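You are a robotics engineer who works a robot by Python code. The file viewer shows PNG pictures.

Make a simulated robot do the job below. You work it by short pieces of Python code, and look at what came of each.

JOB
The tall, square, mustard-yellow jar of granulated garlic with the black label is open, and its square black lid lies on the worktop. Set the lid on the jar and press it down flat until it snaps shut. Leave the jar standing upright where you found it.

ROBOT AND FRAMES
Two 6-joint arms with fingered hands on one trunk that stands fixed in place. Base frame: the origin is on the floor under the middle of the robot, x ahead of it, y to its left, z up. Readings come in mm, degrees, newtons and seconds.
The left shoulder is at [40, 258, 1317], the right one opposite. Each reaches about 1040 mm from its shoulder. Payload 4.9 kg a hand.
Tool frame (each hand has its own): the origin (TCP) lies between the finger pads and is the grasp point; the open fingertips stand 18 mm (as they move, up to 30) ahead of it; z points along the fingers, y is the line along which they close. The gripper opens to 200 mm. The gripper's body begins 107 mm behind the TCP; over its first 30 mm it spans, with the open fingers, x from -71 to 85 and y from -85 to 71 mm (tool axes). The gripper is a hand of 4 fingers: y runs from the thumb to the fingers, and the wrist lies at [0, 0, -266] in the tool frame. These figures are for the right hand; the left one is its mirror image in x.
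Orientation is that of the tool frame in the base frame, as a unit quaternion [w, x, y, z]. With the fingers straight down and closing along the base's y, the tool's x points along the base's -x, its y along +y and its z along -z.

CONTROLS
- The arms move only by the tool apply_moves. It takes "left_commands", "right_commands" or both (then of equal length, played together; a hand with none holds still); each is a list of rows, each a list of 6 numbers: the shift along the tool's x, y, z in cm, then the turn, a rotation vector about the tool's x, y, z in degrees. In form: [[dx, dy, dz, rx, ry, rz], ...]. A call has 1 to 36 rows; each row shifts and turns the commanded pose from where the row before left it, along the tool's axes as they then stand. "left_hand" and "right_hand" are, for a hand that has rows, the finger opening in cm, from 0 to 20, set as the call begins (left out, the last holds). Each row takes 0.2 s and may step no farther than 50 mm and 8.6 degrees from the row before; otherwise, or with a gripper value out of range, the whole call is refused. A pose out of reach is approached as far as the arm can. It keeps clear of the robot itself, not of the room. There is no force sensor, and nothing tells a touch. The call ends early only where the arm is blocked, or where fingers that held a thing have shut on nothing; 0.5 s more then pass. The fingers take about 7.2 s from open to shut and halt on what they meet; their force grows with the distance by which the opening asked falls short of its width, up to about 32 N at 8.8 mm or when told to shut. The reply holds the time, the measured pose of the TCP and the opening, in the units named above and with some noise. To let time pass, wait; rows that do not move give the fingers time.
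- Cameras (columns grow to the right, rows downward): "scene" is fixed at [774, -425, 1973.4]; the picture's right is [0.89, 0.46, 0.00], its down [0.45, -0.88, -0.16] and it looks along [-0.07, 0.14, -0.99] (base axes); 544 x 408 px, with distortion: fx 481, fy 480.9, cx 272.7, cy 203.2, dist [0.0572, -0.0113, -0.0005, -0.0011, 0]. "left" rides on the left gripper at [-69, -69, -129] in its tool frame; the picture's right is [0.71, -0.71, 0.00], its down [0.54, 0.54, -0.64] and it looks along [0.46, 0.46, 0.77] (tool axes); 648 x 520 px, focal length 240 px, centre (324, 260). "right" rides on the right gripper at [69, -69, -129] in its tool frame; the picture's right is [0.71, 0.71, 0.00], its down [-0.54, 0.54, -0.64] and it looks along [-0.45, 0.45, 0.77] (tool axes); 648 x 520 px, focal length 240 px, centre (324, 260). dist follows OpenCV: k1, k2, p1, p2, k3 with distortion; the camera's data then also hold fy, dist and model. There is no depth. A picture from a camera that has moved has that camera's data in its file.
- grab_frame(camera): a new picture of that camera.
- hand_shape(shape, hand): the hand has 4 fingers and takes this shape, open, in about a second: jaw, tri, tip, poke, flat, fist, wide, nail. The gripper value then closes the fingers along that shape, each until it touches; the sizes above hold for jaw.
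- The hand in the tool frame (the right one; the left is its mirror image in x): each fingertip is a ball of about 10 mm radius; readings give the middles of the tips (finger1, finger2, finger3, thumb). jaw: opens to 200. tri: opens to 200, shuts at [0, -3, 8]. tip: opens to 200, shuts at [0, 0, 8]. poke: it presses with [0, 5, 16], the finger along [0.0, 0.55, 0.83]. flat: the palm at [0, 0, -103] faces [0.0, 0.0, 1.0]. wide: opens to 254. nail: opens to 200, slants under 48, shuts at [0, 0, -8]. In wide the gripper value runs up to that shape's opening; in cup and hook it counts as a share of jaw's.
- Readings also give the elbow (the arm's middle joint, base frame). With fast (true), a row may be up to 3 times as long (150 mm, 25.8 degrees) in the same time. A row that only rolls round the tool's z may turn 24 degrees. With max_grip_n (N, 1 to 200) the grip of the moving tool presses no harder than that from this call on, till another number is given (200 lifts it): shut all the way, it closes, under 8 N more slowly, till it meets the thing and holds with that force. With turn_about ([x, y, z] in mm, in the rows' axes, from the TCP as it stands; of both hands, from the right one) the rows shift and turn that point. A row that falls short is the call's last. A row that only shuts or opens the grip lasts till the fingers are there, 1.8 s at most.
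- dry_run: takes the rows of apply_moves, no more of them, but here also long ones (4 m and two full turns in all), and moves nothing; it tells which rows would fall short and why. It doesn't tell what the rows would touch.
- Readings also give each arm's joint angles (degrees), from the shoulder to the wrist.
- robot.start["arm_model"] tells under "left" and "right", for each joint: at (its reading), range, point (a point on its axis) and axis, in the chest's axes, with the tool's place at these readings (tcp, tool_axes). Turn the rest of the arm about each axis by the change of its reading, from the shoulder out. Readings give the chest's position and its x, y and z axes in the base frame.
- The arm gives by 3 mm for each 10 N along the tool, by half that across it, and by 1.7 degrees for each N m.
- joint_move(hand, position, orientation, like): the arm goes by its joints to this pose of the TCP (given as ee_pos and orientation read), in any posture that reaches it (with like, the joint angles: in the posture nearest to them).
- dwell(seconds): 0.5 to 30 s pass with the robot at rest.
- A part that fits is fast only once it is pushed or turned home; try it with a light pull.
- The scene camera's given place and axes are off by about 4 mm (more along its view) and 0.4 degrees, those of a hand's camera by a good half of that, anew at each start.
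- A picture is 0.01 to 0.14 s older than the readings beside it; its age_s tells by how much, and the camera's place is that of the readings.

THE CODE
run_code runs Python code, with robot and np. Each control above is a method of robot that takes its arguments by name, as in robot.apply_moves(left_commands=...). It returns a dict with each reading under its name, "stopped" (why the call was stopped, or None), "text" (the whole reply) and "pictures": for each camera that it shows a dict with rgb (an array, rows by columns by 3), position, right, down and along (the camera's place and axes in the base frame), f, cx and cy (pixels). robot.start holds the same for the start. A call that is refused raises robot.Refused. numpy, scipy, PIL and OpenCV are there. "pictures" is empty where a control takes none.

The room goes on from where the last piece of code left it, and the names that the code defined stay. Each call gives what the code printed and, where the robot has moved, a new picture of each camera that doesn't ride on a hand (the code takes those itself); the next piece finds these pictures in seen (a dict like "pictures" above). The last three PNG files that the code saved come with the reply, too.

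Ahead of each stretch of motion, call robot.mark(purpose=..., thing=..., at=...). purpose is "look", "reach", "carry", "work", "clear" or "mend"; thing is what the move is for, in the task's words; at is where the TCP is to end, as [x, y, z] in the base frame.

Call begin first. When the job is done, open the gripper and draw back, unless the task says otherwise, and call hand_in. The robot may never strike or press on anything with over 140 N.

Request:
begin()

```text
The code runs in /workdir/runs/start0.
t: 0.0
left_ee_pos: [738.4, -21.3, 1213.9]
left_orientation: [0.0, 0.23, 0.973, 0.0]
left_gripper_width: 199.6
left_shape: jaw
left_fingertips: [[-109.6, -0.5, 8.5], [0.2, 109.2, 7.9], [109.8, -0.5, 8.1], [0.2, -109.8, 8.0]]
left_joint angles: [89.5, -21.8, 0.0, 24.5, 62.5, -151.1, 147.8]
left_elbow: [386.9, 117.8, 1344.5]
right_ee_pos: [350.9, -400.7, 1257.0]
right_orientation: [0.0, 0.23, 0.973, 0.0]
right_gripper_width: 199.8
right_shape: jaw
right_fingertips: [[109.0, 0.0, 7.7], [-0.5, 109.5, 8.3], [-109.4, 0.7, 8.4], [0.8, -109.8, 8.2]]
right_joint angles: [23.6, 114.1, 0.0, 127.7, -96.2, 116.8, 111.6]
right_elbow: [12.3, -598.3, 1474.8]
chest position: [0.9, -0.4, 1316.6]
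chest axes: [[1.0, 0.0, 0.0], [0.0, 1.0, 0.0], [0.0, 0.0, 1.0]]
at 0 s; pictures: scene
```

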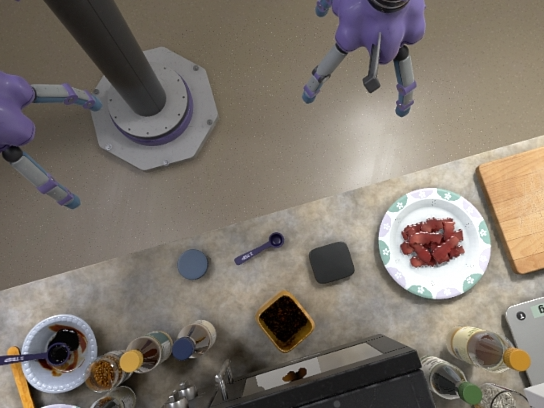

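```python
import numpy as np, cv2, json
from PIL import Image
print(robot.start.keys())
print(robot.start['arm_model'])
P={}
for c in ['scene','left','right']:
    r=robot.grab_frame(camera=c)
    p=r['pictures'][c]; P[c]=p
    print(c,{k:v for k,v in p.items() if k!='rgb'})
    im=Image.fromarray(p['rgb']); im.resize((im.width*2,im.height*2),Image.LANCZOS).save(c+'.png')
```

```text
dict_keys(['stopped', 'text', 't', 'left_ee_pos', 'left_orientation', 'left_gripper_width', 'left_shape', 'left_fingertips', 'left_joint angles', 'left_elbow', 'right_ee_pos', 'right_orientation', 'right_gripper_width', 'right_shape', 'right_fingertips', 'right_joint angles', 'right_elbow', 'chest position', 'chest axes', 'pictures', 'arm_model'])
{'left': {'at': [89.51, -21.79, 0.0, 24.51, 62.54, -151.13, 147.85], 'range': [[-66.0, 170.0], [-23.0, 147.0], [0.0, 0.0], [2.0, 144.0], [-164.0, 164.0], [-164.0, 164.0], [-172.0, 172.0]], 'point': [[40.0, 181.6, 0.0], [40.0, 258.1, 0.0], [144.0, 216.5, -0.9], [386.8, 119.6, 29.8], [507.1, 71.5, 51.7], [736.7, -19.8, 162.0], [736.7, -19.8, 107.0]], 'axis': [[0.0, -1.0, 0.0], [0.0086, 0.0, 1.0], [0.0, 0.0, 0.0], [-0.3712, -0.9285, 0.0032], [-0.8485, 0.3378, -0.4075], [-0.8625, -0.0836, 0.4991], [-0.0012, -0.0001, 1.0]], 'slides': [False, False, False, False, False, False, False], 'tcp': [737.0, -19.8, -103.7], 'tool_axes': [[-0.8941, 0.448, -0.001], [0.448, 0.894, 0.0006], [0.0012, 0.0001, -1.0]]}, 'right': {'at': [23.62, 114.13, 0.0, 127.71, -96.18, 116.78, 111.62], 'range': [[-66.0, 170.0], [-23.0, 147.0], [0.0, 0.0], [2.0, 144.0], [-164.0, 164.0], [-164.0, 164.0], [-172.0, 172.0]], 'point': [[40.0, -181.7, 0.0], [40.0, -258.1, 0.0], [21.7, -360.3, 41.9], [8.9, -598.7, 152.9], [128.1, -551.3, 181.8], [351.2, -400.2, 205.6], [351.3, -400.2, 150.6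]], 'axis': [[0.0, -1.0, 0.0], [-0.9162, 0.0, -0.4006], [0.0, 0.0, 0.0], [-0.3656, 0.4088, 0.8362], [0.825, 0.5583, 0.0878], [0.0757, 0.8627, -0.5], [0.0001, 0.0002, -1.0]], 'slides': [False, False, False, False, False, False, False], 'tcp': [351.3, -400.2, -60.2], 'tool_axes': [[-0.8939, 0.4483, 0.0], [0.4483, 0.8939, 0.0002], [0.0001, 0.0002, -1.0]]}}
scene {'position': array([ 774. , -425. , 1973.4]), 'right': array([0.8888, 0.4583, 0.    ]), 'down': array([ 0.4523, -0.8771, -0.1614]), 'along': array([-0.074 ,  0.1435, -0.9869]), 'f': 481.0, 'cx': 272.7, 'cy': 203.2, 'fy': 480.9, 'dist': array([ 0.0572, -0.0113, -0.0005, -0.0011,  0.    ]), 'model': 'radial', 'age_s': 0.05}
left {'position': array([ 767.6, -112.1, 1341.7]), 'right': array([-9.489e-01, -3.156e-01, -4.000e-04]), 'down': array([-0.2421,  0.7271,  0.6425]), 'along': array([-0.2025,  0.6097, -0.7663]), 'f': 240.0, 'cx': 324.0, 'cy': 260.0, 'age_s': 0.028}
right {'position': array([ 258.3, -432.6, 1385.9]), 'right': array([-3.148e-01,  9.492e-01,  6.000e-04]), 'down': array([0.7271, 0.2408, 0.643 ]), 'along': array([ 0.6101,  0.2028, -0.7658]), 'f': 240.0, 'cx': 324.0, 'cy': 260.0, 'age_s': 0.026}
at 0 s; pictures: scene.png, left.png, right.png
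```

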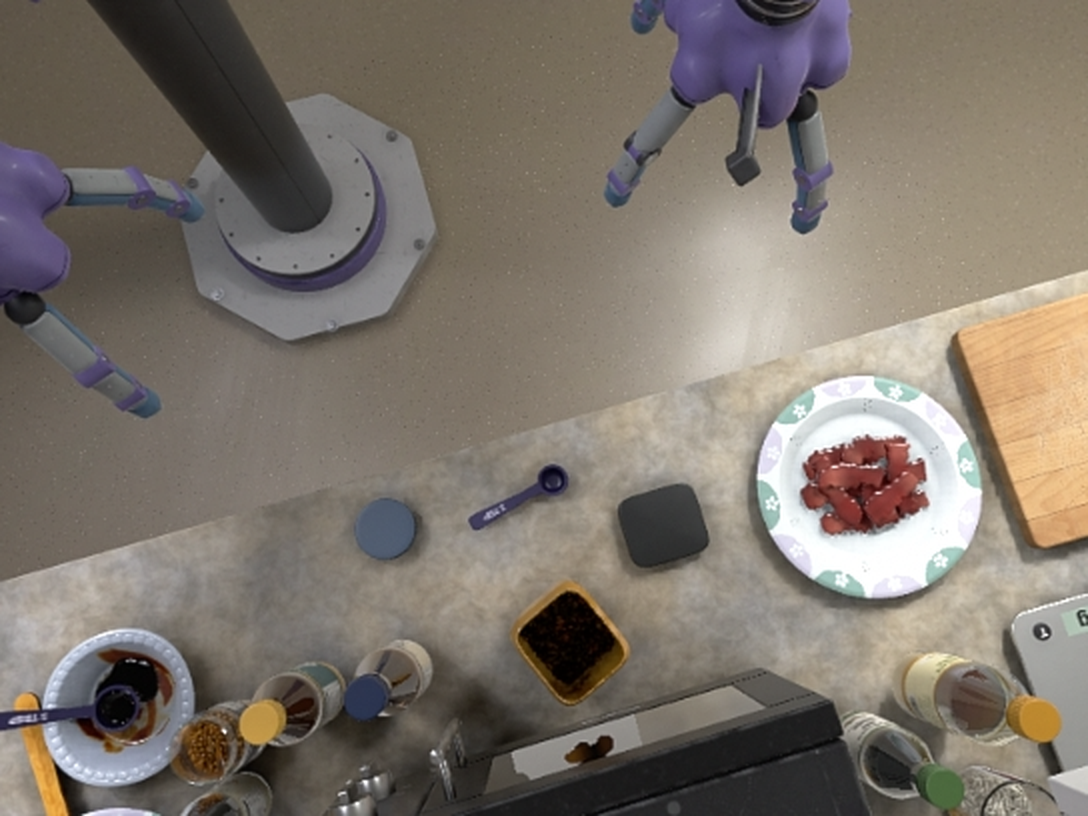

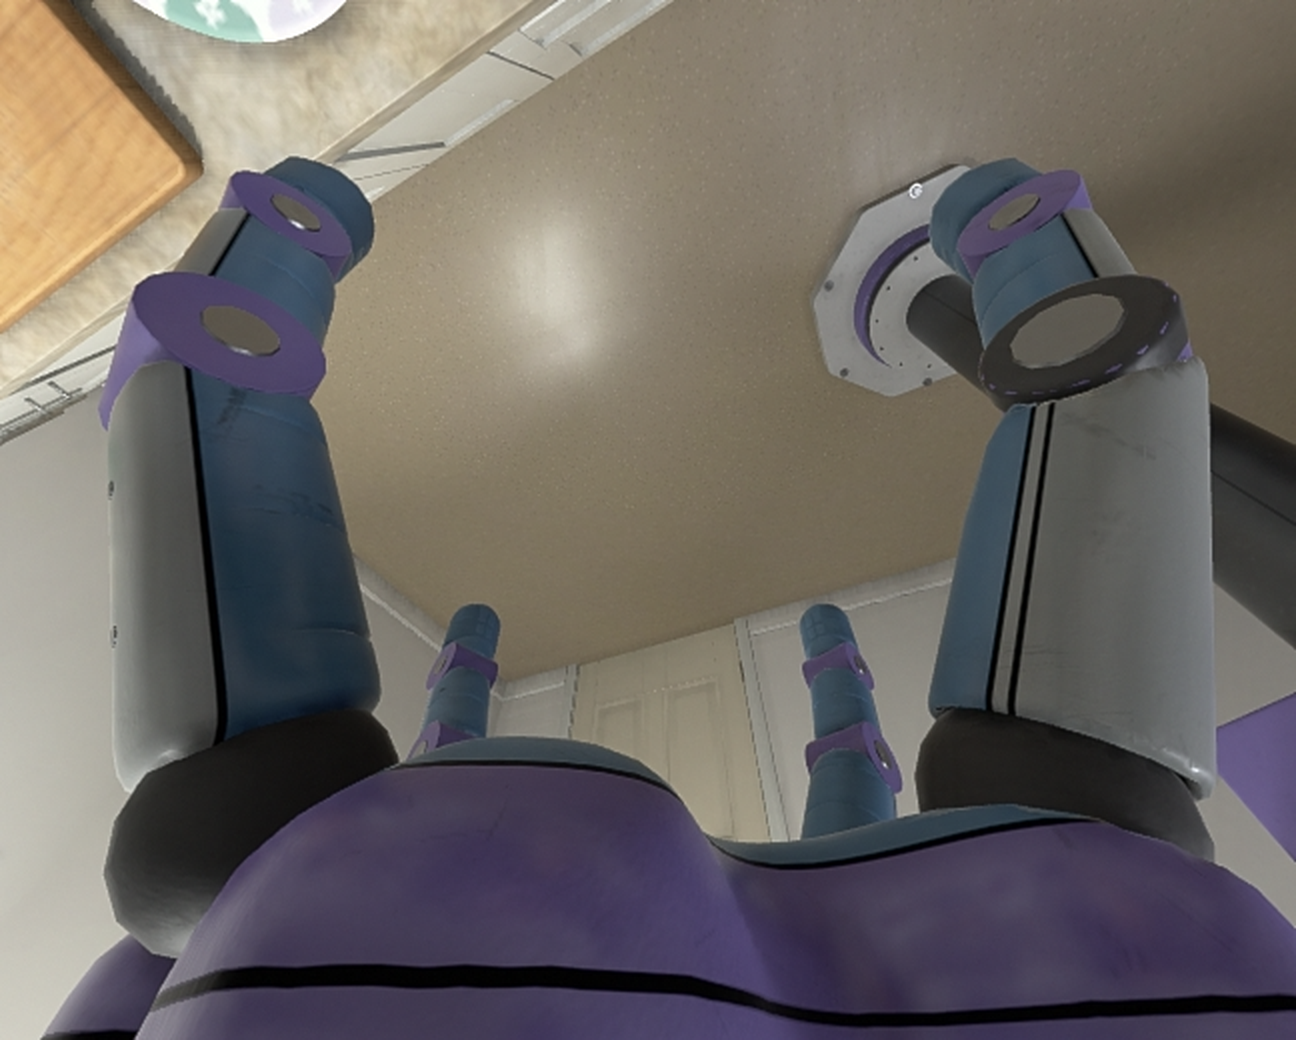

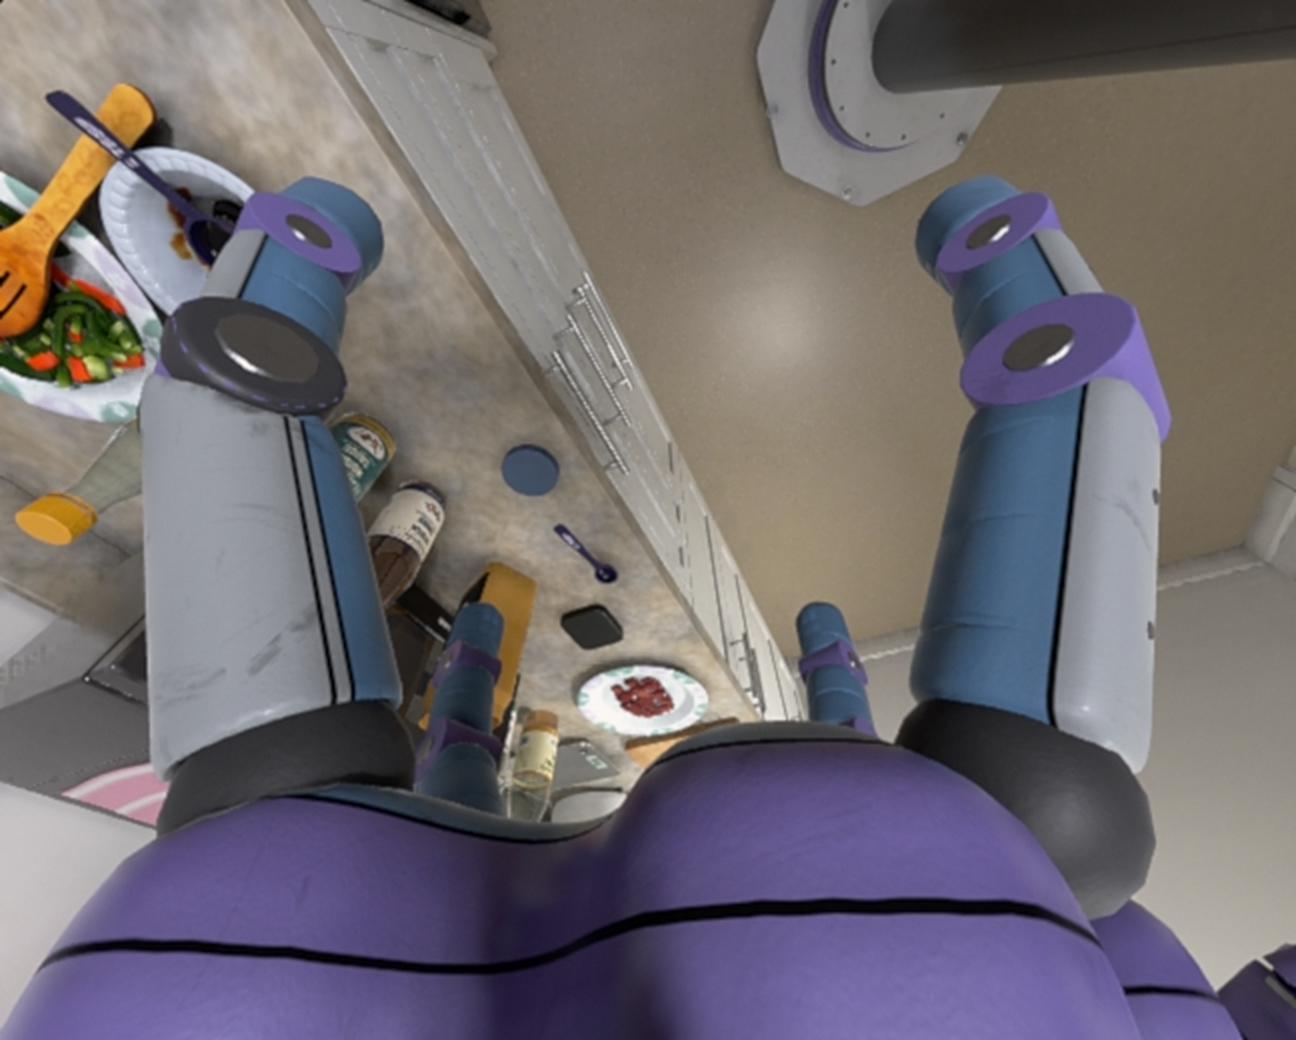

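```python
def ray(p,u,v):
    K=np.array([[p['f'],0,p['cx']],[0,p.get('fy',p['f']),p['cy']],[0,0,1]],float)
    d=p.get('dist',None)
    if d is not None:
        x,y=cv2.undistortPoints(np.array([[[u,v]]],float),K,np.array(d,float))[0,0]
    else: x,y=(u-p['cx'])/p['f'],(v-p['cy'])/p['f']
    r=np.array(p['along'])+x*np.array(p['right'])+y*np.array(p['down'])
    return np.array(p['position'],float),r/np.linalg.norm(r)
def onz(p,u,v,z):
    o,r=ray(p,u,v); return o+r*(z-o[2])/r[2]
def proj(p,X):
    X=np.atleast_2d(X)-np.array(p['position'])
    x=X@p['right'];y=X@p['down'];z=X@p['along']
    x=x/z;y=y/z
    d=p.get('dist',None)
    if d is not None:
        k1,k2,p1,p2,k3=d; r2=x*x+y*y; s=1+k1*r2+k2*r2**2+k3*r2**3
        x,y=x*s+2*p1*x*y+p2*(r2+2*x*x), y*s+p1*(r2+2*y*y)+2*p2*x*y
    return np.c_[p['cx']+p['f']*x,p['cy']+p.get('fy',p['f'])*y]
def tri(obs):
    A=np.zeros((3,3));b=np.zeros(3);R=[]
    for p,u,v in obs:
        o,r=ray(p,u,v);M=np.eye(3)-np.outer(r,r);A+=M;b+=M@o;R.append((M,o))
    X=np.linalg.solve(A,b)
    return X,[float(np.linalg.norm(M@(X-o))) for M,o in R]
def crop(p,x0,y0,x1,y1,s,name,gamma=1.0,pts=None,lines=None):
    a=p['rgb'] if isinstance(p,dict) else p
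    a=a[y0:y1,x0:x1].astype(np.float32)
    a=(255*(a/255)**gamma).astype(np.uint8)
    a=cv2.resize(a,None,fx=s,fy=s,interpolation=cv2.INTER_CUBIC)
    a=np.ascontiguousarray(a)
    T=lambda q:(int(round((q[0]-x0+.5)*s-.5)),int(round((q[1]-y0+.5)*s-.5)))
    for x in range((x0+9)//10*10,x1,10):
        X=T((x,y0))[0]; cv2.line(a,(X,0),(X,6),(0,255,0),1); cv2.putText(a,str(x),(X-12,18),0,0.35,(0,255,0),1)
    for y in range((y0+9)//10*10,y1,10):
        Y=T((x0,y))[1]; cv2.line(a,(0,Y),(6,Y),(0,255,0),1); cv2.putText(a,str(y),(8,Y+4),0,0.35,(0,255,0),1)
    if pts is not None:
        for q in pts: cv2.circle(a,T(q),1,(255,0,0),-1)
    if lines is not None:
        cols=[(255,0,0),(0,255,255),(255,0,255),(0,255,0),(255,255,0)]
        for i,L in enumerate(lines):
            cv2.polylines(a,[np.array([T(q) for q in L],np.int32)],True,cols[i%5],1,cv2.LINE_AA)
    Image.fromarray(a).save(name)
def avg(c,n=8):
    ps=[robot.grab_frame(camera=c)['pictures'][c] for i in range(n)]
    p=dict(ps[-1]); p['rgb']=np.mean([q['rgb'].astype(np.float32) for q in ps],0)
    for k in ['position','right','down','along']: p[k]=np.mean([q[k] for q in ps],0)
    return p
S0=avg('scene'); R0=avg('right')
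crop(S0,230,220,380,370,7,'a.png',0.7)
crop(R0,190,210,370,400,6,'b.png',0.7)
print(tri([(S0,192.5,264),(R0,265,234.7)]))
print(tri([(S0,331,262.5),(R0,296,313)]))
print(tri([(S0,276,239.5),(R0,302.5,286.5)]))
print(tri([(S0,433,242.5),(R0,321,348)]))
```

```text
(array([ 601.45333335, -467.20342234,  917.56671208]), [3.1807250797457214, 3.18072507974582])
(array([ 867.53839315, -326.22039643,  915.17720427]), [3.177079651527398, 3.17707965152748])
(array([ 738.21621875, -338.27510119,  921.8938701 ]), [2.057907569513465, 2.057907569513339])
(array([1047.09847853, -184.7425476 ,  911.05414805]), [2.1842300587431627, 2.1842300587432484])
at 0 s; pictures: a.png, b.png
```

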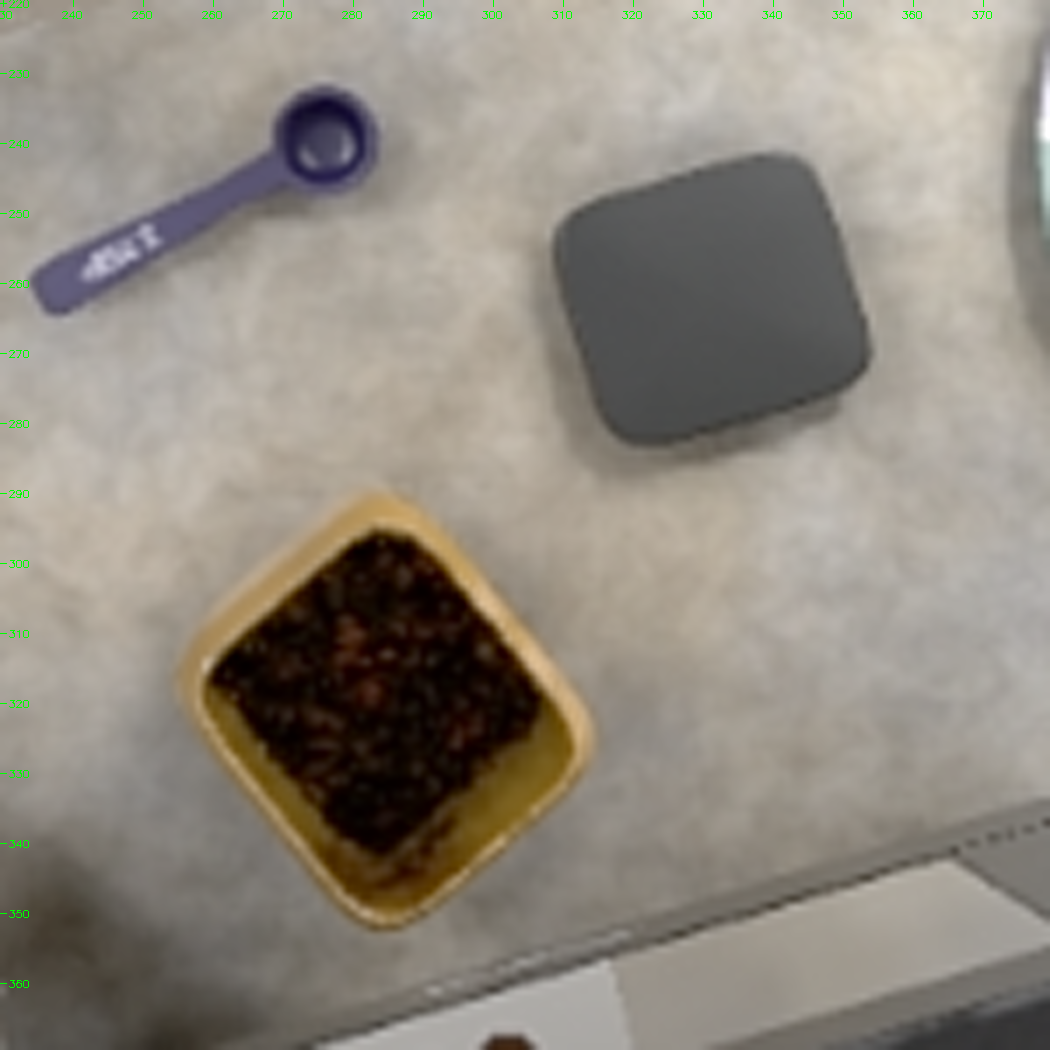

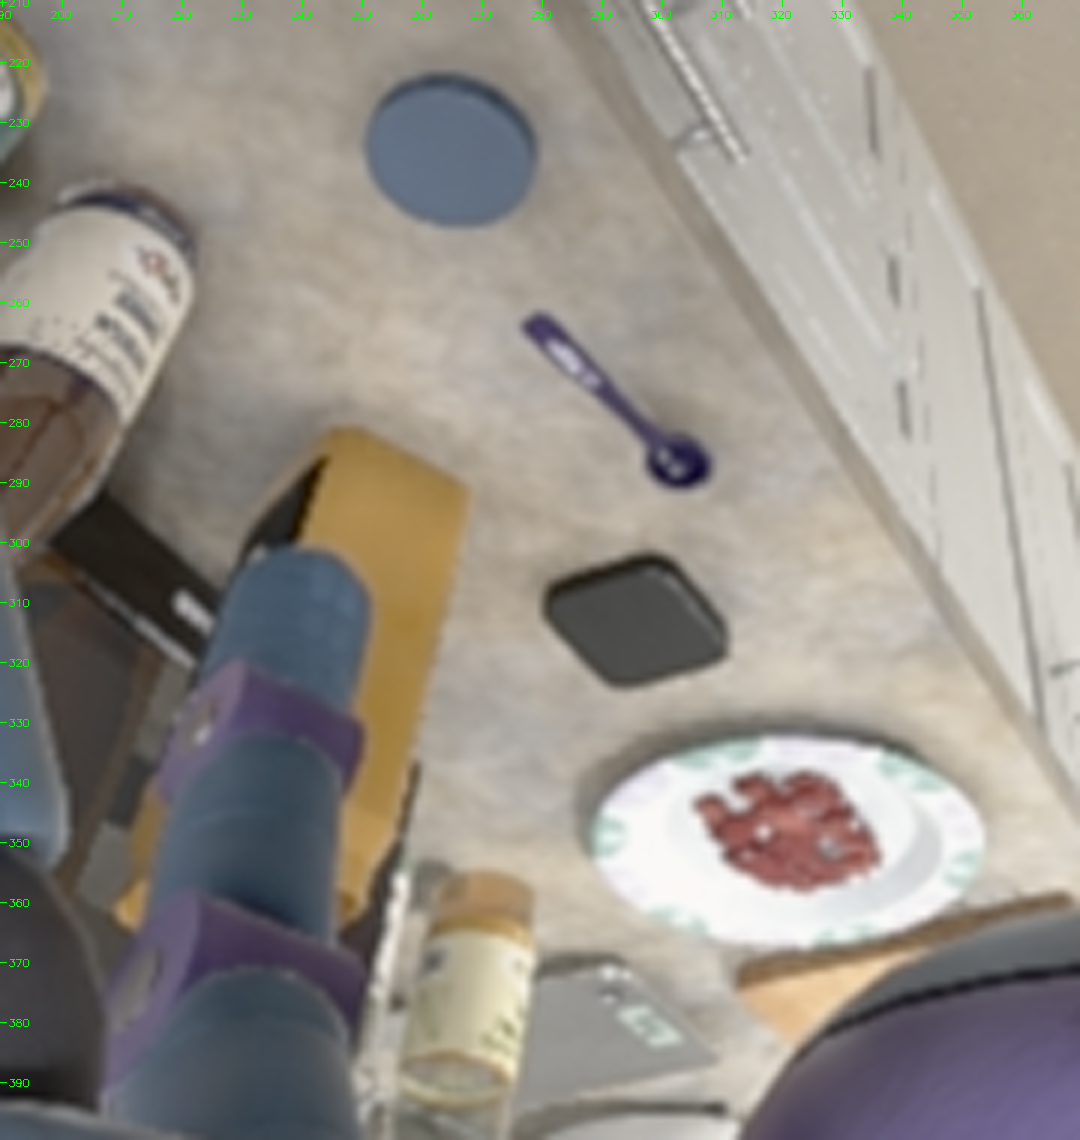

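```python
def rect(p,c,z,half=80,s=6,name='r.png',gamma=0.7,lines=None):
    n=int(2*half*s)
    xs=c[0]-half+(np.arange(n)+.5)/s; ys=c[1]+half-(np.arange(n)+.5)/s
    X,Y=np.meshgrid(xs,ys)
    uv=proj(p,np.c_[X.ravel(),Y.ravel(),np.full(X.size,z)]).astype(np.float32).reshape(n,n,2)
    a=cv2.remap(p['rgb'].astype(np.float32),uv[...,0],uv[...,1],cv2.INTER_CUBIC)
    a=(255*(np.clip(a,0,255)/255)**gamma).astype(np.uint8)
    T=lambda q:(int((q[0]-c[0]+half)*s),int((c[1]+half-q[1])*s))
    for x in range(int(c[0]-half)//20*20+20,int(c[0]+half),20):
        X=T((x,0))[0]; cv2.line(a,(X,0),(X,6),(0,255,0),1); cv2.putText(a,str(x),(X-12,18),0,0.35,(0,255,0),1)
    for y in range(int(c[1]-half)//20*20+20,int(c[1]+half),20):
        Y=T((0,y))[1]; cv2.line(a,(0,Y),(6,Y),(0,255,0),1); cv2.putText(a,str(y),(8,Y+4),0,0.35,(0,255,0),1)
    if lines is not None:
        for L in lines: cv2.polylines(a,[np.array([T(q) for q in L],np.int32)],True,(255,0,0),1,cv2.LINE_AA)
    if name: Image.fromarray(a).save(name)
    return a
for z in [900,1050,1100,1150]:
    print(z,[onz(S0,u,v,z).round(0) for u,v in [(257,317),(284,293),(314,325),(285,352)]])
    print('  R',[onz(R0,u,v,z).round(0) for u,v in [(209,362),(250,361),(247,281),(268,291)]])
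print(tri([(S0,285,351),(R0,209,362)]),tri([(S0,284,294),(R0,250,361)]))
print('appliance', [onz(S0,u,v,z).round(0) for z in (900,1100,1200) for u,v in [(382,335),(418,350),(240,398)]])
rect(S0,(867,-326),915,name='a.png')
rect(S0,(820,-470),1100,name='b.png')
crop(S0,150,290,460,408,4,'c.png',0.6)
```

```text
900 [array([ 778., -507.,  900.]), array([ 807., -435.,  900.]), array([ 895., -465.,  900.]), array([ 865., -544.,  900.])]
  R [array([1313., -580.,  900.]), array([1252., -421.,  900.]), array([ 789., -488.,  900.]), array([ 812., -424.,  900.])]
1050 [array([ 777., -496., 1050.]), array([ 802., -433., 1050.]), array([ 878., -460., 1050.]), array([ 852., -527., 1050.])]
  R [array([ 988., -535., 1050.]), array([ 945., -425., 1050.]), array([ 625., -471., 1050.]), array([ 641., -426., 1050.])]
1100 [array([ 777., -492., 1100.]), array([ 801., -433., 1100.]), array([ 873., -458., 1100.]), array([ 848., -522., 1100.])]
  R [array([ 879., -519., 1100.]), array([ 843., -426., 1100.]), array([ 570., -465., 1100.]), array([ 584., -427., 1100.])]
1150 [array([ 777., -488., 1150.]), array([ 799., -432., 1150.]), array([ 867., -456., 1150.]), array([ 844., -516., 1150.])]
  R [array([ 770., -504., 1150.]), array([ 741., -427., 1150.]), array([ 516., -459., 1150.]), array([ 527., -428., 1150.])]
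(array([ 846.25696834, -516.75242428, 1115.20222605]), [1.8917314277162358, 1.891731427716033]) (array([ 800.86532499, -430.36456626, 1120.68471827]), [3.9052891005270154, 3.9052891005270114])
appliance [array([1034., -417.,  900.]), array([1115., -409.,  900.]), array([ 823., -669.,  900.]), array([ 986., -418., 1100.]), array([1052., -412., 1100.]), array([ 814., -624., 1100.]), array([ 962., -419., 1200.]), array([1020., -414., 1200.]), array([ 809., -601., 1200.])]
at 0 s; pictures: a.png, b.png, c.png
```

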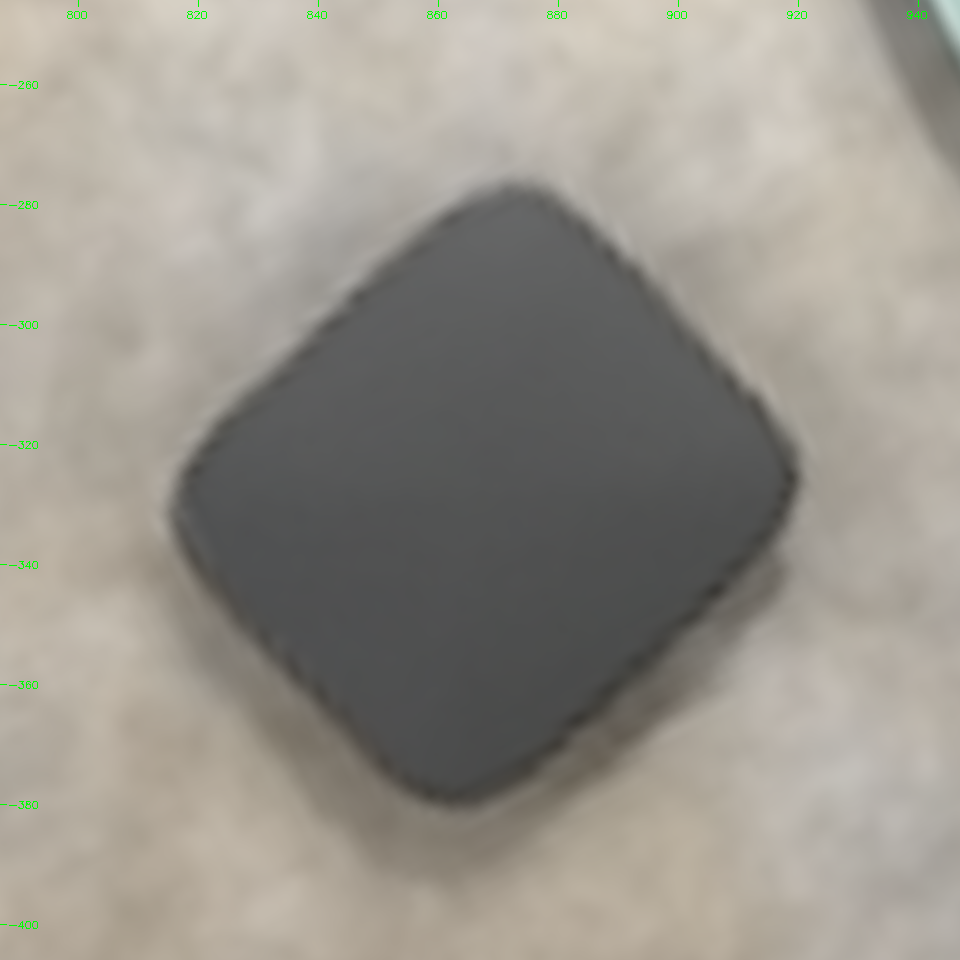

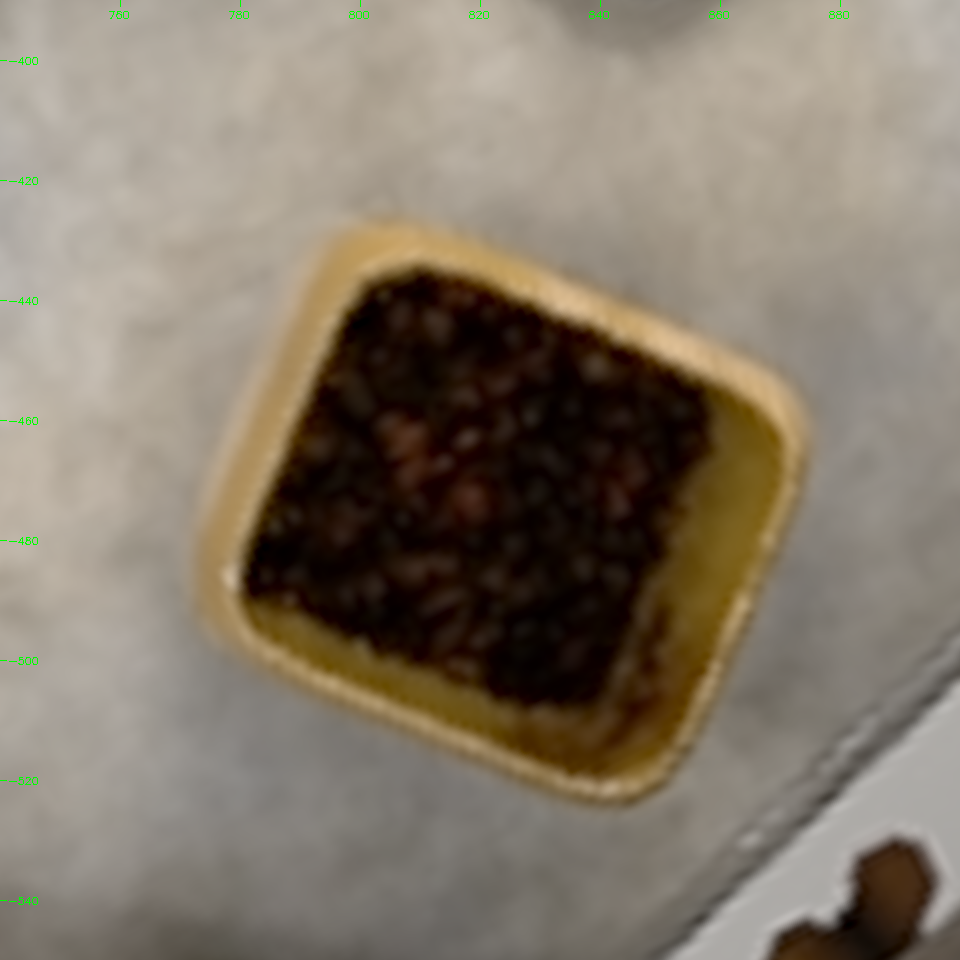

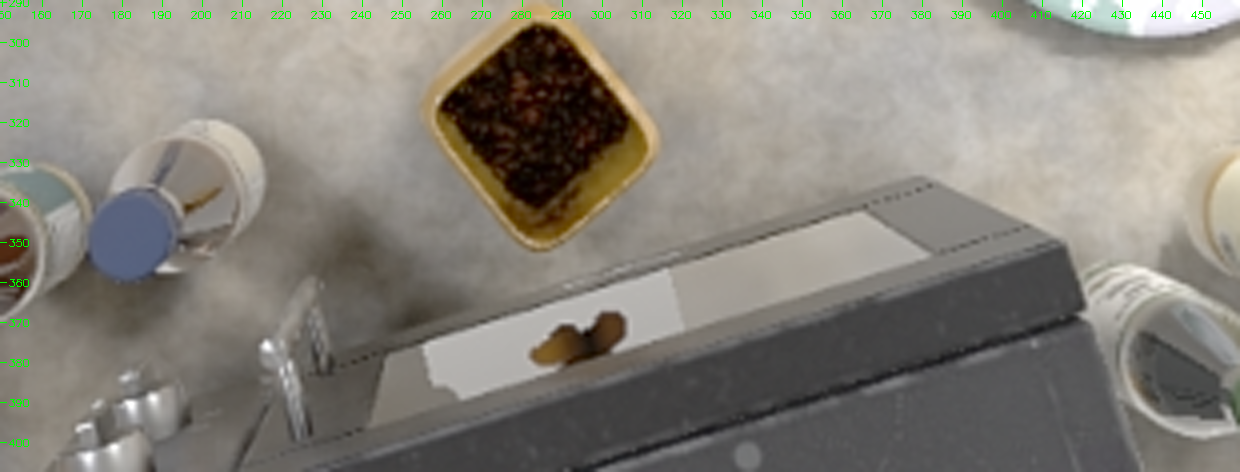

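```python
from scipy.spatial.transform import Rotation as Rot, Slerp
from scipy.optimize import least_squares
def q2R(q): return Rot.from_quat([q[1],q[2],q[3],q[0]])
def ori(yang,tilt,tdir=None):
    # tool y at heading yang, fingers leaning by tilt toward heading tdir
    a=np.radians(yang); y=np.array([np.cos(a),np.sin(a),0]); z=np.array([0,0,-1.]); x=np.cross(y,z)
    R=Rot.from_matrix(np.c_[x,y,z])
    if tdir is None: tdir=yang-90
    d=np.array([np.cos(np.radians(tdir)),np.sin(np.radians(tdir)),0])
    return Rot.from_rotvec(np.cross(z,d)*np.radians(tilt))*R
CMD=[np.array([351.0,-400.4,1256.8]),q2R(robot.start['right_orientation'])]
def rows_from(poses,start=None):
    p,R=start or CMD; out=[]
    for q,Q in poses:
        out.append([*(R.inv().apply(q-p)/10),*np.degrees((R.inv()*Q).as_rotvec())]); p,R=q,Q
    return [[float(v) for v in r] for r in out]
def line(p1,R1,n,start=None,ease=True):
    p0,R0_=start or CMD; sl=Slerp([0,1],Rot.concatenate([R0_,R1])); out=[]
    for i in range(1,n+1):
        t=i/n
        if ease: t=0.5*t+0.5*(t*t*(3-2*t))
        out.append((p0+(np.array(p1)-p0)*t,sl(min(t,1))))
    return out
def show(r):
    for k in ['stopped','t','right_ee_pos','right_orientation','right_gripper_width','right_fingertips','right_joint angles','right_elbow']: print(k,r.get(k))
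    print('cmd',CMD[0].round(1),'pos err',(np.array(r['right_ee_pos'])-CMD[0]).round(1),'rot err',np.degrees((q2R(r['right_orientation'])*CMD[1].inv()).as_rotvec()).round(2))
def go(poses,**kw):
    r=robot.apply_moves(right_commands=rows_from(poses),**kw)
    CMD[0],CMD[1]=poses[-1][0].copy(),poses[-1][1]
    show(r); return r
SH=np.array([40,-258.1,1317.])
def wdist(p,R): return np.linalg.norm(p+R.apply([0,0,-266])-SH)
robot.mark(purpose='reach',thing='square black lid',at=[862,-328,930])
r=robot.hand_shape(shape='tip',hand='right'); show(r)
for nm,c,ya,ti in [('lid',[867,-328,912],90,0),('lid',[867,-328,912],90,14),('lid',[867,-328,912],90,15),('lid',[867,-328,912],92,16),('jar',[825,-475,1122],27,16)]:
    R=ori(ya,ti); p=np.array(c)-R.apply([0,0,19])
    d=robot.dry_run(right_commands=rows_from(line(p,R,20)))
    print(nm,ya,ti,round(wdist(p,R),1),d['text'])
R1=avg('right'); crop(R1,130,200,370,420,5,'b.png',0.7)
```

```text
stopped None
t 0.9
right_ee_pos [350.9, -400.7, 1257.0]
right_orientation [0.0, 0.23, 0.973, 0.0]
right_gripper_width 199.8
right_fingertips [[138.3, 0.6, -6.0], [-0.5, 109.5, 8.3], [-139.0, 0.2, -6.3], [0.8, -109.8, 8.2]]
right_joint angles [23.6, 114.1, 0.0, 127.7, -96.2, 116.8, 111.6]
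right_elbow [12.3, -598.3, 1474.8]
cmd [ 351.  -400.4 1256.8] pos err [-0.1 -0.3  0.2] rot err [0. 0. 0.]
lid 90 0 838.6 right hand would fall short: row 6, 7, 8, 9, 10, 11, 12, 13, 14, 15, 16, 17, 18, 19, 20 (row 6: joint 2 at its end (1 is at the shoulder); short by 19.0 mm and 1.0 degrees; no clear posture reaches the last pose from here; it does with the tool turned by [0.0, -30.0, 0.0] degrees about the base axes)
right fingertips at the last pose, as now bent (base frame): [[727.0, -328.0, 939.0], [867.0, -219.0, 923.0], [1007.0, -328.0, 939.0], [867.0, -438.0, 923.0]]
lid 90 14 772.0 right hand would fall short: row 7, 8, 9, 10, 11, 12, 13, 14, 15, 16, 17, 18, 19, 20 (row 7: joint 2 at its end (1 is at the shoulder); short by 36.0 mm and 2.0 degrees; another posture of the arm reaches the last pose)
right fingertips at the last pose, as now bent (base frame): [[725.0, -328.0, 904.0], [865.0, -219.0, 923.0], [997.0, -328.0, 972.0], [864.0, -438.0, 923.0]]
lid 90 15 767.5 right hand would fall short: row 7, 8, 9, 10, 11, 12, 13, 14, 15, 16, 17, 18, 19, 20 (row 7: joint 2 at its end (1 is at the shoulder); short by 36.0 mm and 2.0 degrees; another posture of the arm reaches the last pose)
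right fingertips at the last pose, as now bent (base frame): [[725.0, -328.0, 902.0], [865.0, -219.0, 923.0], [996.0, -328.0, 974.0], [865.0, -438.0, 923.0]]
lid 92 16 763.3 right hand would fall short: row 7, 8, 9, 10, 11, 12, 13, 14, 15, 16, 17, 18, 19, 20 (row 7: joint 2 at its end (1 is at the shoulder); short by 34.0 mm and 2.0 degrees; another posture of the arm reaches the last pose)
right fingertips at the last pose, as now bent (base frame): [[725.0, -333.0, 899.0], [861.0, -219.0, 923.0], [994.0, -324.0, 977.0], [868.0, -438.0, 923.0]]
jar 27 16 767.7 right hand would fall short: row 8, 9, 10, 11, 12, 13, 14, 15, 16, 17, 18, 19, 20 (row 8: joint 2 at its end (1 is at the shoulder); short by 29.0 mm and 2.0 degrees; another posture of the arm reaches the last pose)
right fingertips at the last pose, as now bent (base frame): [[761.0, -348.0, 1109.0], [921.0, -423.0, 1132.0], [883.0, -588.0, 1186.0], [726.0, -522.0, 1133.0]]
at 1 s; pictures: scene, b.png
```

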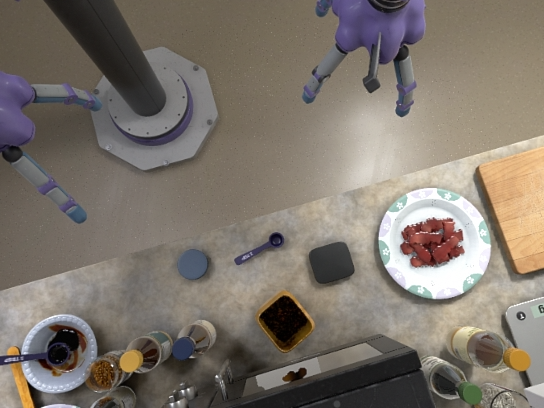

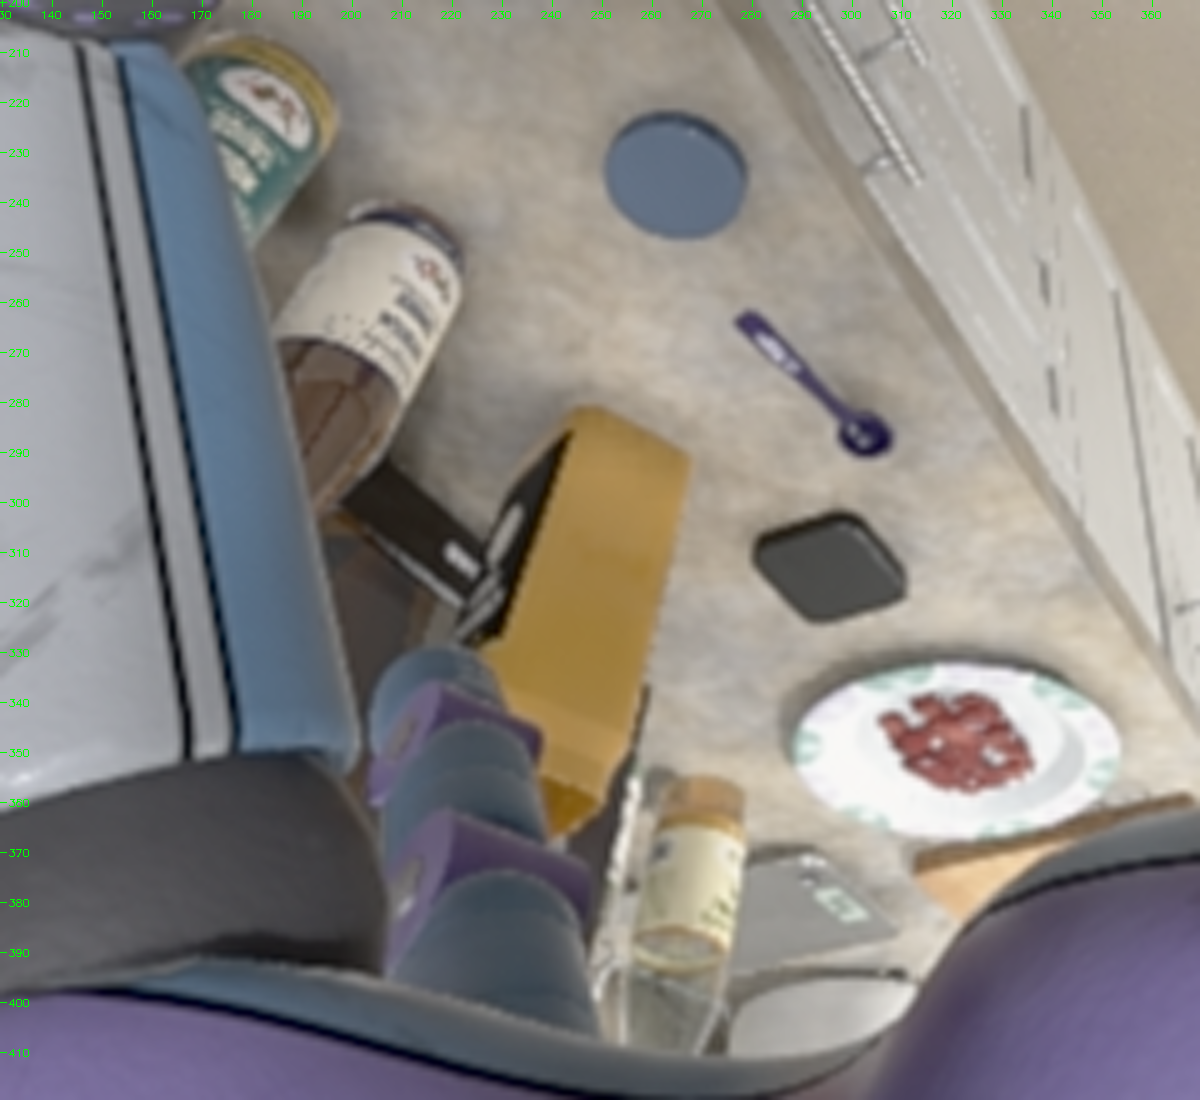

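```python
AM=robot.start['arm_model']['right']; CH=np.array([0,0,1317.])
def fk(q,AM=AM,full=False):
    Rm=np.eye(3);t=np.zeros(3);pts=[]
    for i in range(7):
        ax=np.array(AM['axis'][i]);pt=np.array(AM['point'][i])
        pts.append(Rm@pt+t+CH)
        if np.linalg.norm(ax)<.5: continue
        Ri=Rot.from_rotvec(ax/np.linalg.norm(ax)*np.radians(q[i]-AM['at'][i])).as_matrix()
        t=Rm@(pt-Ri@pt)+t; Rm=Rm@Ri
    p=Rm@np.array(AM['tcp'])+t+CH; R=Rot.from_matrix(Rm@np.array(AM['tool_axes']).T)
    return (p,R,pts) if full else (p,R)
IDX=[0,1,3,4,5,6]; LO=np.array(AM['range'])[IDX,0]; HI=np.array(AM['range'])[IDX,1]
def ex(x): q=np.zeros(7); q[IDX]=x; return q
def ik(p,R,q0):
    def f(x):
        a,B=fk(ex(x)); return np.r_[a-p,300*(B*R.inv()).as_rotvec()]
    s=least_squares(f,np.clip(np.array(q0,float)[IDX],LO+.01,HI-.01),bounds=(LO,HI),max_nfev=80)
    return ex(s.x),np.linalg.norm(s.fun)
def iks(p,R,n=25):
    rng=np.random.default_rng(0);out=[]
    for i in range(n):
        q,e=ik(p,R,ex(rng.uniform(LO,HI)))
        if e<.5 and not any(np.abs(q-o).max()<2 for o in out): out.append(q)
    return out
print(robot.grab_frame(camera='right').get('right_fingertips'))
for e in [2,6,10,14,18,24,30]:
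    q=np.array(AM['at']);q[3]=e; print(e,np.linalg.norm(fk(q,full=True)[2][5]-SH).round(1))
for nm,c,ya,ti in [('start',[351,-400,1238],63.4,0),('via',[600,-360,1220],75,8),('hover',[850,-328,1150],90,14),('lid',[867,-328,912],90,14),('jar',[825,-475,1122],27,16)]:
    R=ori(ya,ti); p=np.array(c)-R.apply([0,0,19])
    print(nm,round(wdist(p,R),1))
    for q in iks(p,R,16): print('   ',q.round(0),'elbow',fk(q,full=True)[2][3].round(0))
```

```text
None
2 772.1
6 773.4
10 773.8
14 773.3
18 771.8
24 767.8
30 761.7
start 399.1
    [  24.  114.    0.  128.  162. -117.   10.] elbow [   8. -598. 1471.]
    [ 24. 114.   0. 128. -96. 117. 112.] elbow [   9. -599. 1470.]
via 561.1
hover 752.4
    [ 79.   6.   0.  37. 137. 128.  40.] elbow [ 411. -295. 1280.]
    [  79.    6.    0.   37.   48. -128.  -49.] elbow [ 411. -295. 1281.]
lid 772.0
    [ 71.   5.   0.  18. 157.  89.  59.] elbow [ 402. -292. 1229.]
    [ 71.   5.   0.  17.  29. -89. -69.] elbow [ 403. -292. 1230.]
jar 767.7
    [ 83.  11.   0.  24. 128. 120.  98.] elbow [ 407. -331. 1307.]
    [  83.   11.    0.   24.   30. -120.    1.] elbow [ 407. -331. 1307.]
at 1 s; pictures: none, as the robot has not moved
```

```python
d=robot.dry_run(right_commands=[[0,0,0,0,0,0]]); print(d)
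R2=avg('right',4)
print(np.abs(R2['rgb']-R1['rgb']).mean())
Image.fromarray(R2['rgb'].astype(np.uint8)).resize((1296,1040),Image.LANCZOS).save('right.png')
q0=np.array(AM['at'])
R=ori(88,12); p=np.array([780,-325,1200.])
for q in iks(p,R,16):
    print(q.round(0))
    for t in np.linspace(0,1,9):
        a,B,pts=fk(q0+(q-q0)*t,full=True); print('   ',round(t,2),a.round(0),B.apply([0,0,1]).round(2),pts[5].round(0))
```

```text
{'stopped': None, 'text': 'every row is in reach\nright fingertips at the last pose, as now bent (base frame): [[226.0, -337.0, 1265.0], [400.0, -303.0, 1249.0], [476.0, -463.0, 1265.0], [302.0, -499.0, 1249.0]]', 'every row is in reach': '', 'right fingertips at the last pose, as now bent (base frame)': [[226.0, -337.0, 1265.0], [400.0, -303.0, 1249.0], [476.0, -463.0, 1265.0], [302.0, -499.0, 1249.0]], 'pictures': {}}
5.1780906
at 1 s; pictures: scene, right.png
```

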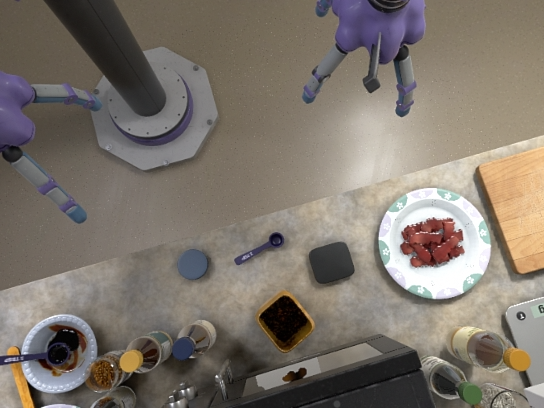

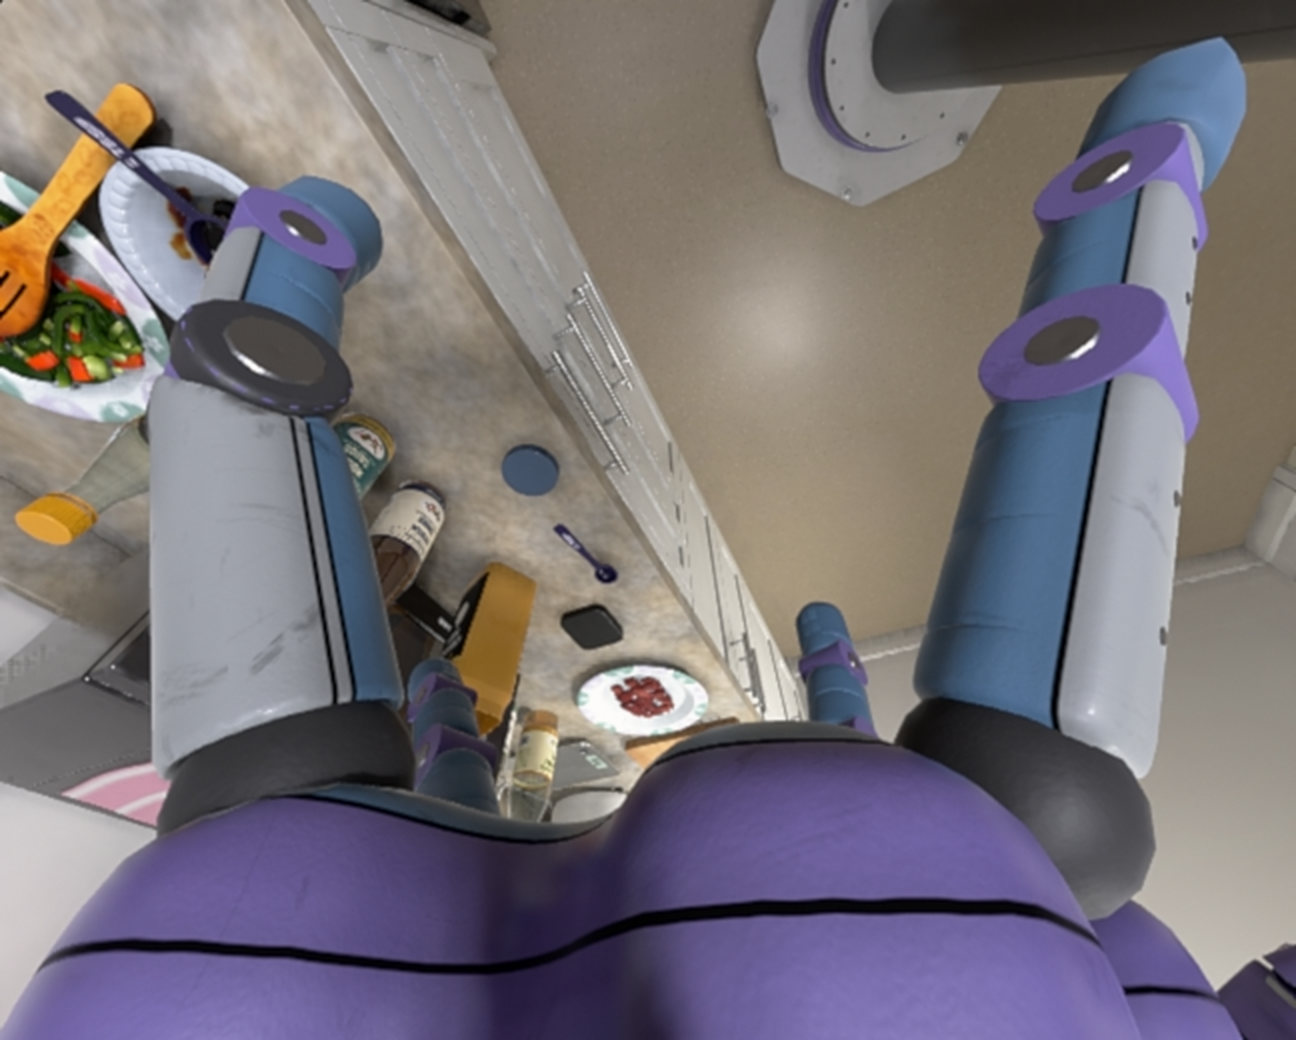

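```python
for nm,c,ya,ti,td in [('hover',[820,-300,1190],-40,14,20),('hover2',[815,-295,1160],-40,14,20),('mid',[820,-300,1020],-40,9,35),('pick',[831,-290,911],-47,10,43),('lift',[831,-290,1170],-47,10,43),('above',[825,-475,1160],-112,11,-22),('jar',[825,-475,1122],-112,10,-22)]:
    R=ori(ya,ti,td); p=np.array(c)-R.apply([0,0,19])
    print(nm,round(wdist(p,R),1))
    sols=iks(p,R,24)
    for q in sols:
        print('   ',q.round(0),'elbow',fk(q,full=True)[2][3].round(0))
        if nm=='hover':
            for t in np.linspace(0,1,11):
                a,B,pts=fk(q0+(q-q0)*t,full=True)
                tips=a+B.apply([[146,0,-8],[0,110,8],[-146,0,-8],[0,-110,8]])
                print('        ',round(t,2),a.round(0),B.apply([0,0,1]).round(2),pts[5].round(0),'lowest',tips[tips[:,2].argmin()].round(0))
print([onz(S0,u,v,900).round(0) for u,v in [(0,290),(544,136),(235,262),(276,240)]])
print([onz(S0,u,v,920).round(0) for u,v in [(378,243),(385,215),(385,270),(400,197)]])
```

```text
hover 733.6
    [ 77.   6.   0.  47. 130. 145. 160.] elbow [ 410. -295. 1269.]
         0.0 [ 351. -400. 1257.] [ 0.  0. -1.] [ 351. -400. 1523.] lowest [ 302. -499. 1249.]
         0.1 [ 330. -319. 1326.] [-0.12  0.52 -0.84] [ 362. -458. 1550.] lowest [ 272. -398. 1275.]
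         0.2 [ 294. -291. 1445.] [-0.31  0.85 -0.44] [ 376. -516. 1560.] lowest [ 411. -302. 1357.]
         0.3 [ 250. -347. 1567.] [-0.56  0.83  0.05] [ 398. -567. 1555.] lowest [ 347. -286. 1476.]
         0.4 [ 221. -479. 1640.] [-0.79  0.48  0.39] [ 431. -606. 1538.] lowest [ 159. -492. 1550.]
         0.5 [ 240. -644. 1631.] [-0.89 -0.07  0.45] [ 477. -626. 1512.] lowest [ 184. -645. 1536.]
         0.6 [ 326. -775. 1544.] [-0.79 -0.58  0.21] [ 535. -620. 1486.] lowest [ 278. -761. 1445.]
         0.7 [ 470. -814. 1414.] [-0.49 -0.85 -0.19] [ 599. -587. 1466.] lowest [ 429. -778. 1318.]
         0.8 [ 633. -734. 1292.] [-0.11 -0.78 -0.61] [ 663. -526. 1454.] lowest [ 590. -674. 1210.]
         0.9 [ 763. -547. 1218.] [ 0.17 -0.42 -0.89] [ 718. -436. 1455.] lowest [ 705. -471. 1162.]
         1.0 [ 816. -302. 1208.] [ 0.23  0.08 -0.97] [ 755. -324. 1466.] lowest [ 724. -413. 1186.]
    [  78.    6.    0.   47.   66. -145.   96.] elbow [ 410. -295. 1269.]
         0.0 [ 351. -400. 1257.] [ 0.  0. -1.] [ 351. -400. 1523.] lowest [ 302. -499. 1249.]
         0.1 [ 461. -343. 1331.] [ 0.37  0.43 -0.82] [ 362. -458. 1550.] lowest [ 445. -432. 1268.]
         0.2 [ 541. -327. 1473.] [ 0.62  0.71 -0.33] [ 376. -516. 1560.] lowest [ 566. -380. 1380.]
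         0.3 [ 585. -393. 1628.] [0.7  0.65 0.28] [ 398. -567. 1555.] lowest [ 644. -405. 1536.]
         0.4 [ 611. -536. 1720.] [0.68 0.26 0.69] [ 431. -606. 1538.] lowest [ 691. -517. 1646.]
         0.5 [ 653. -692. 1700.] [ 0.66 -0.25  0.7 ] [ 477. -626. 1513.] lowest [ 665. -821. 1632.]
         0.6 [ 725. -779. 1582.] [ 0.72 -0.6   0.36] [ 535. -621. 1487.] lowest [ 707. -860. 1462.]
         0.7 [ 806. -750. 1427.] [ 0.78 -0.61 -0.15] [ 599. -588. 1466.] lowest [ 746. -783. 1298.]
         0.8 [ 856. -621. 1298.] [ 0.73 -0.36 -0.59] [ 663. -526. 1454.] lowest [ 753. -641. 1197.]
         0.9 [ 854. -452. 1227.] [ 0.51 -0.06 -0.86] [ 718. -436. 1455.] lowest [ 733. -507. 1168.]
         1.0 [ 816. -302. 1208.] [ 0.23  0.08 -0.97] [ 755. -324. 1466.] lowest [ 724. -413. 1186.]
hover2 722.7
    [ 73.   5.   0.  52. 130. 145. 161.] elbow [ 405. -293. 1238.]
    [  73.    5.    0.   52.   66. -145.   97.] elbow [ 405. -293. 1238.]
mid 746.7
    [  68.    6.    0.   40.   53. -126.   82.] elbow [ 397. -294. 1208.]
pick 768.0
    [  68.    5.    0.   24.  157.  103. -170.] elbow [ 397. -291. 1209.]
    [  68.    5.    0.   24.   41. -103.   74.] elbow [ 398. -291. 1210.]
lift 769.4
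    [  89.    5.    0.   22.   55. -131.   92.] elbow [ 412. -291. 1341.]
above 770.3
    [  88.   15.    0.   21.  137.  122. -125.] elbow [ 401. -355. 1339.]
    [  88.   15.    0.   21.   41. -122.  139.] elbow [ 401. -355. 1340.]
jar 770.0
    [  85.   15.    0.   21.  140.  119. -124.] elbow [ 402. -356. 1320.]
    [  85.   15.    0.   21.   40. -119.  137.] elbow [ 402. -356. 1321.]
[array([ 258., -707.,  900.]), array([1172.,  152.,  900.]), array([ 680., -424.,  900.]), array([ 738., -340.,  900.])]
[array([ 940., -245.,  920.]), array([ 927., -182.,  920.]), array([ 978., -291.,  920.]), array([ 939., -130.,  920.])]
at 1 s; pictures: none, as the robot has not moved
```

```python
R=ori(-40,17,15); p=np.array([840,-295,1250.])
q,e=ik(p,R,[78,6,0,47,66,-145,96]); print(q.round(1),e,wdist(p,R))
def R2q(R): x,y,z,w=R.as_quat(); return [float(w),float(x),float(y),float(z)]
assert e<0.5
robot.mark(purpose='reach',thing='square black lid',at=p.tolist())
try:
    r=robot.joint_move(hand='right',position=p.tolist(),orientation=R2q(R),like=[float(v) for v in q])
    CMD[0],CMD[1]=p,R; show(r)
    H1=avg('right'); Image.fromarray(H1['rgb'].astype(np.uint8)).resize((1296,1040),Image.LANCZOS).save('right.png')
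except robot.Refused as ex_: print('refused',ex_)
```

```text
[  85.     4.6    0.    37.7   57.  -135.4   88.8] 5.972403146165842e-13 750.8742507183508
refused it found no way there; nothing moved
at 1 s; pictures: scene
```

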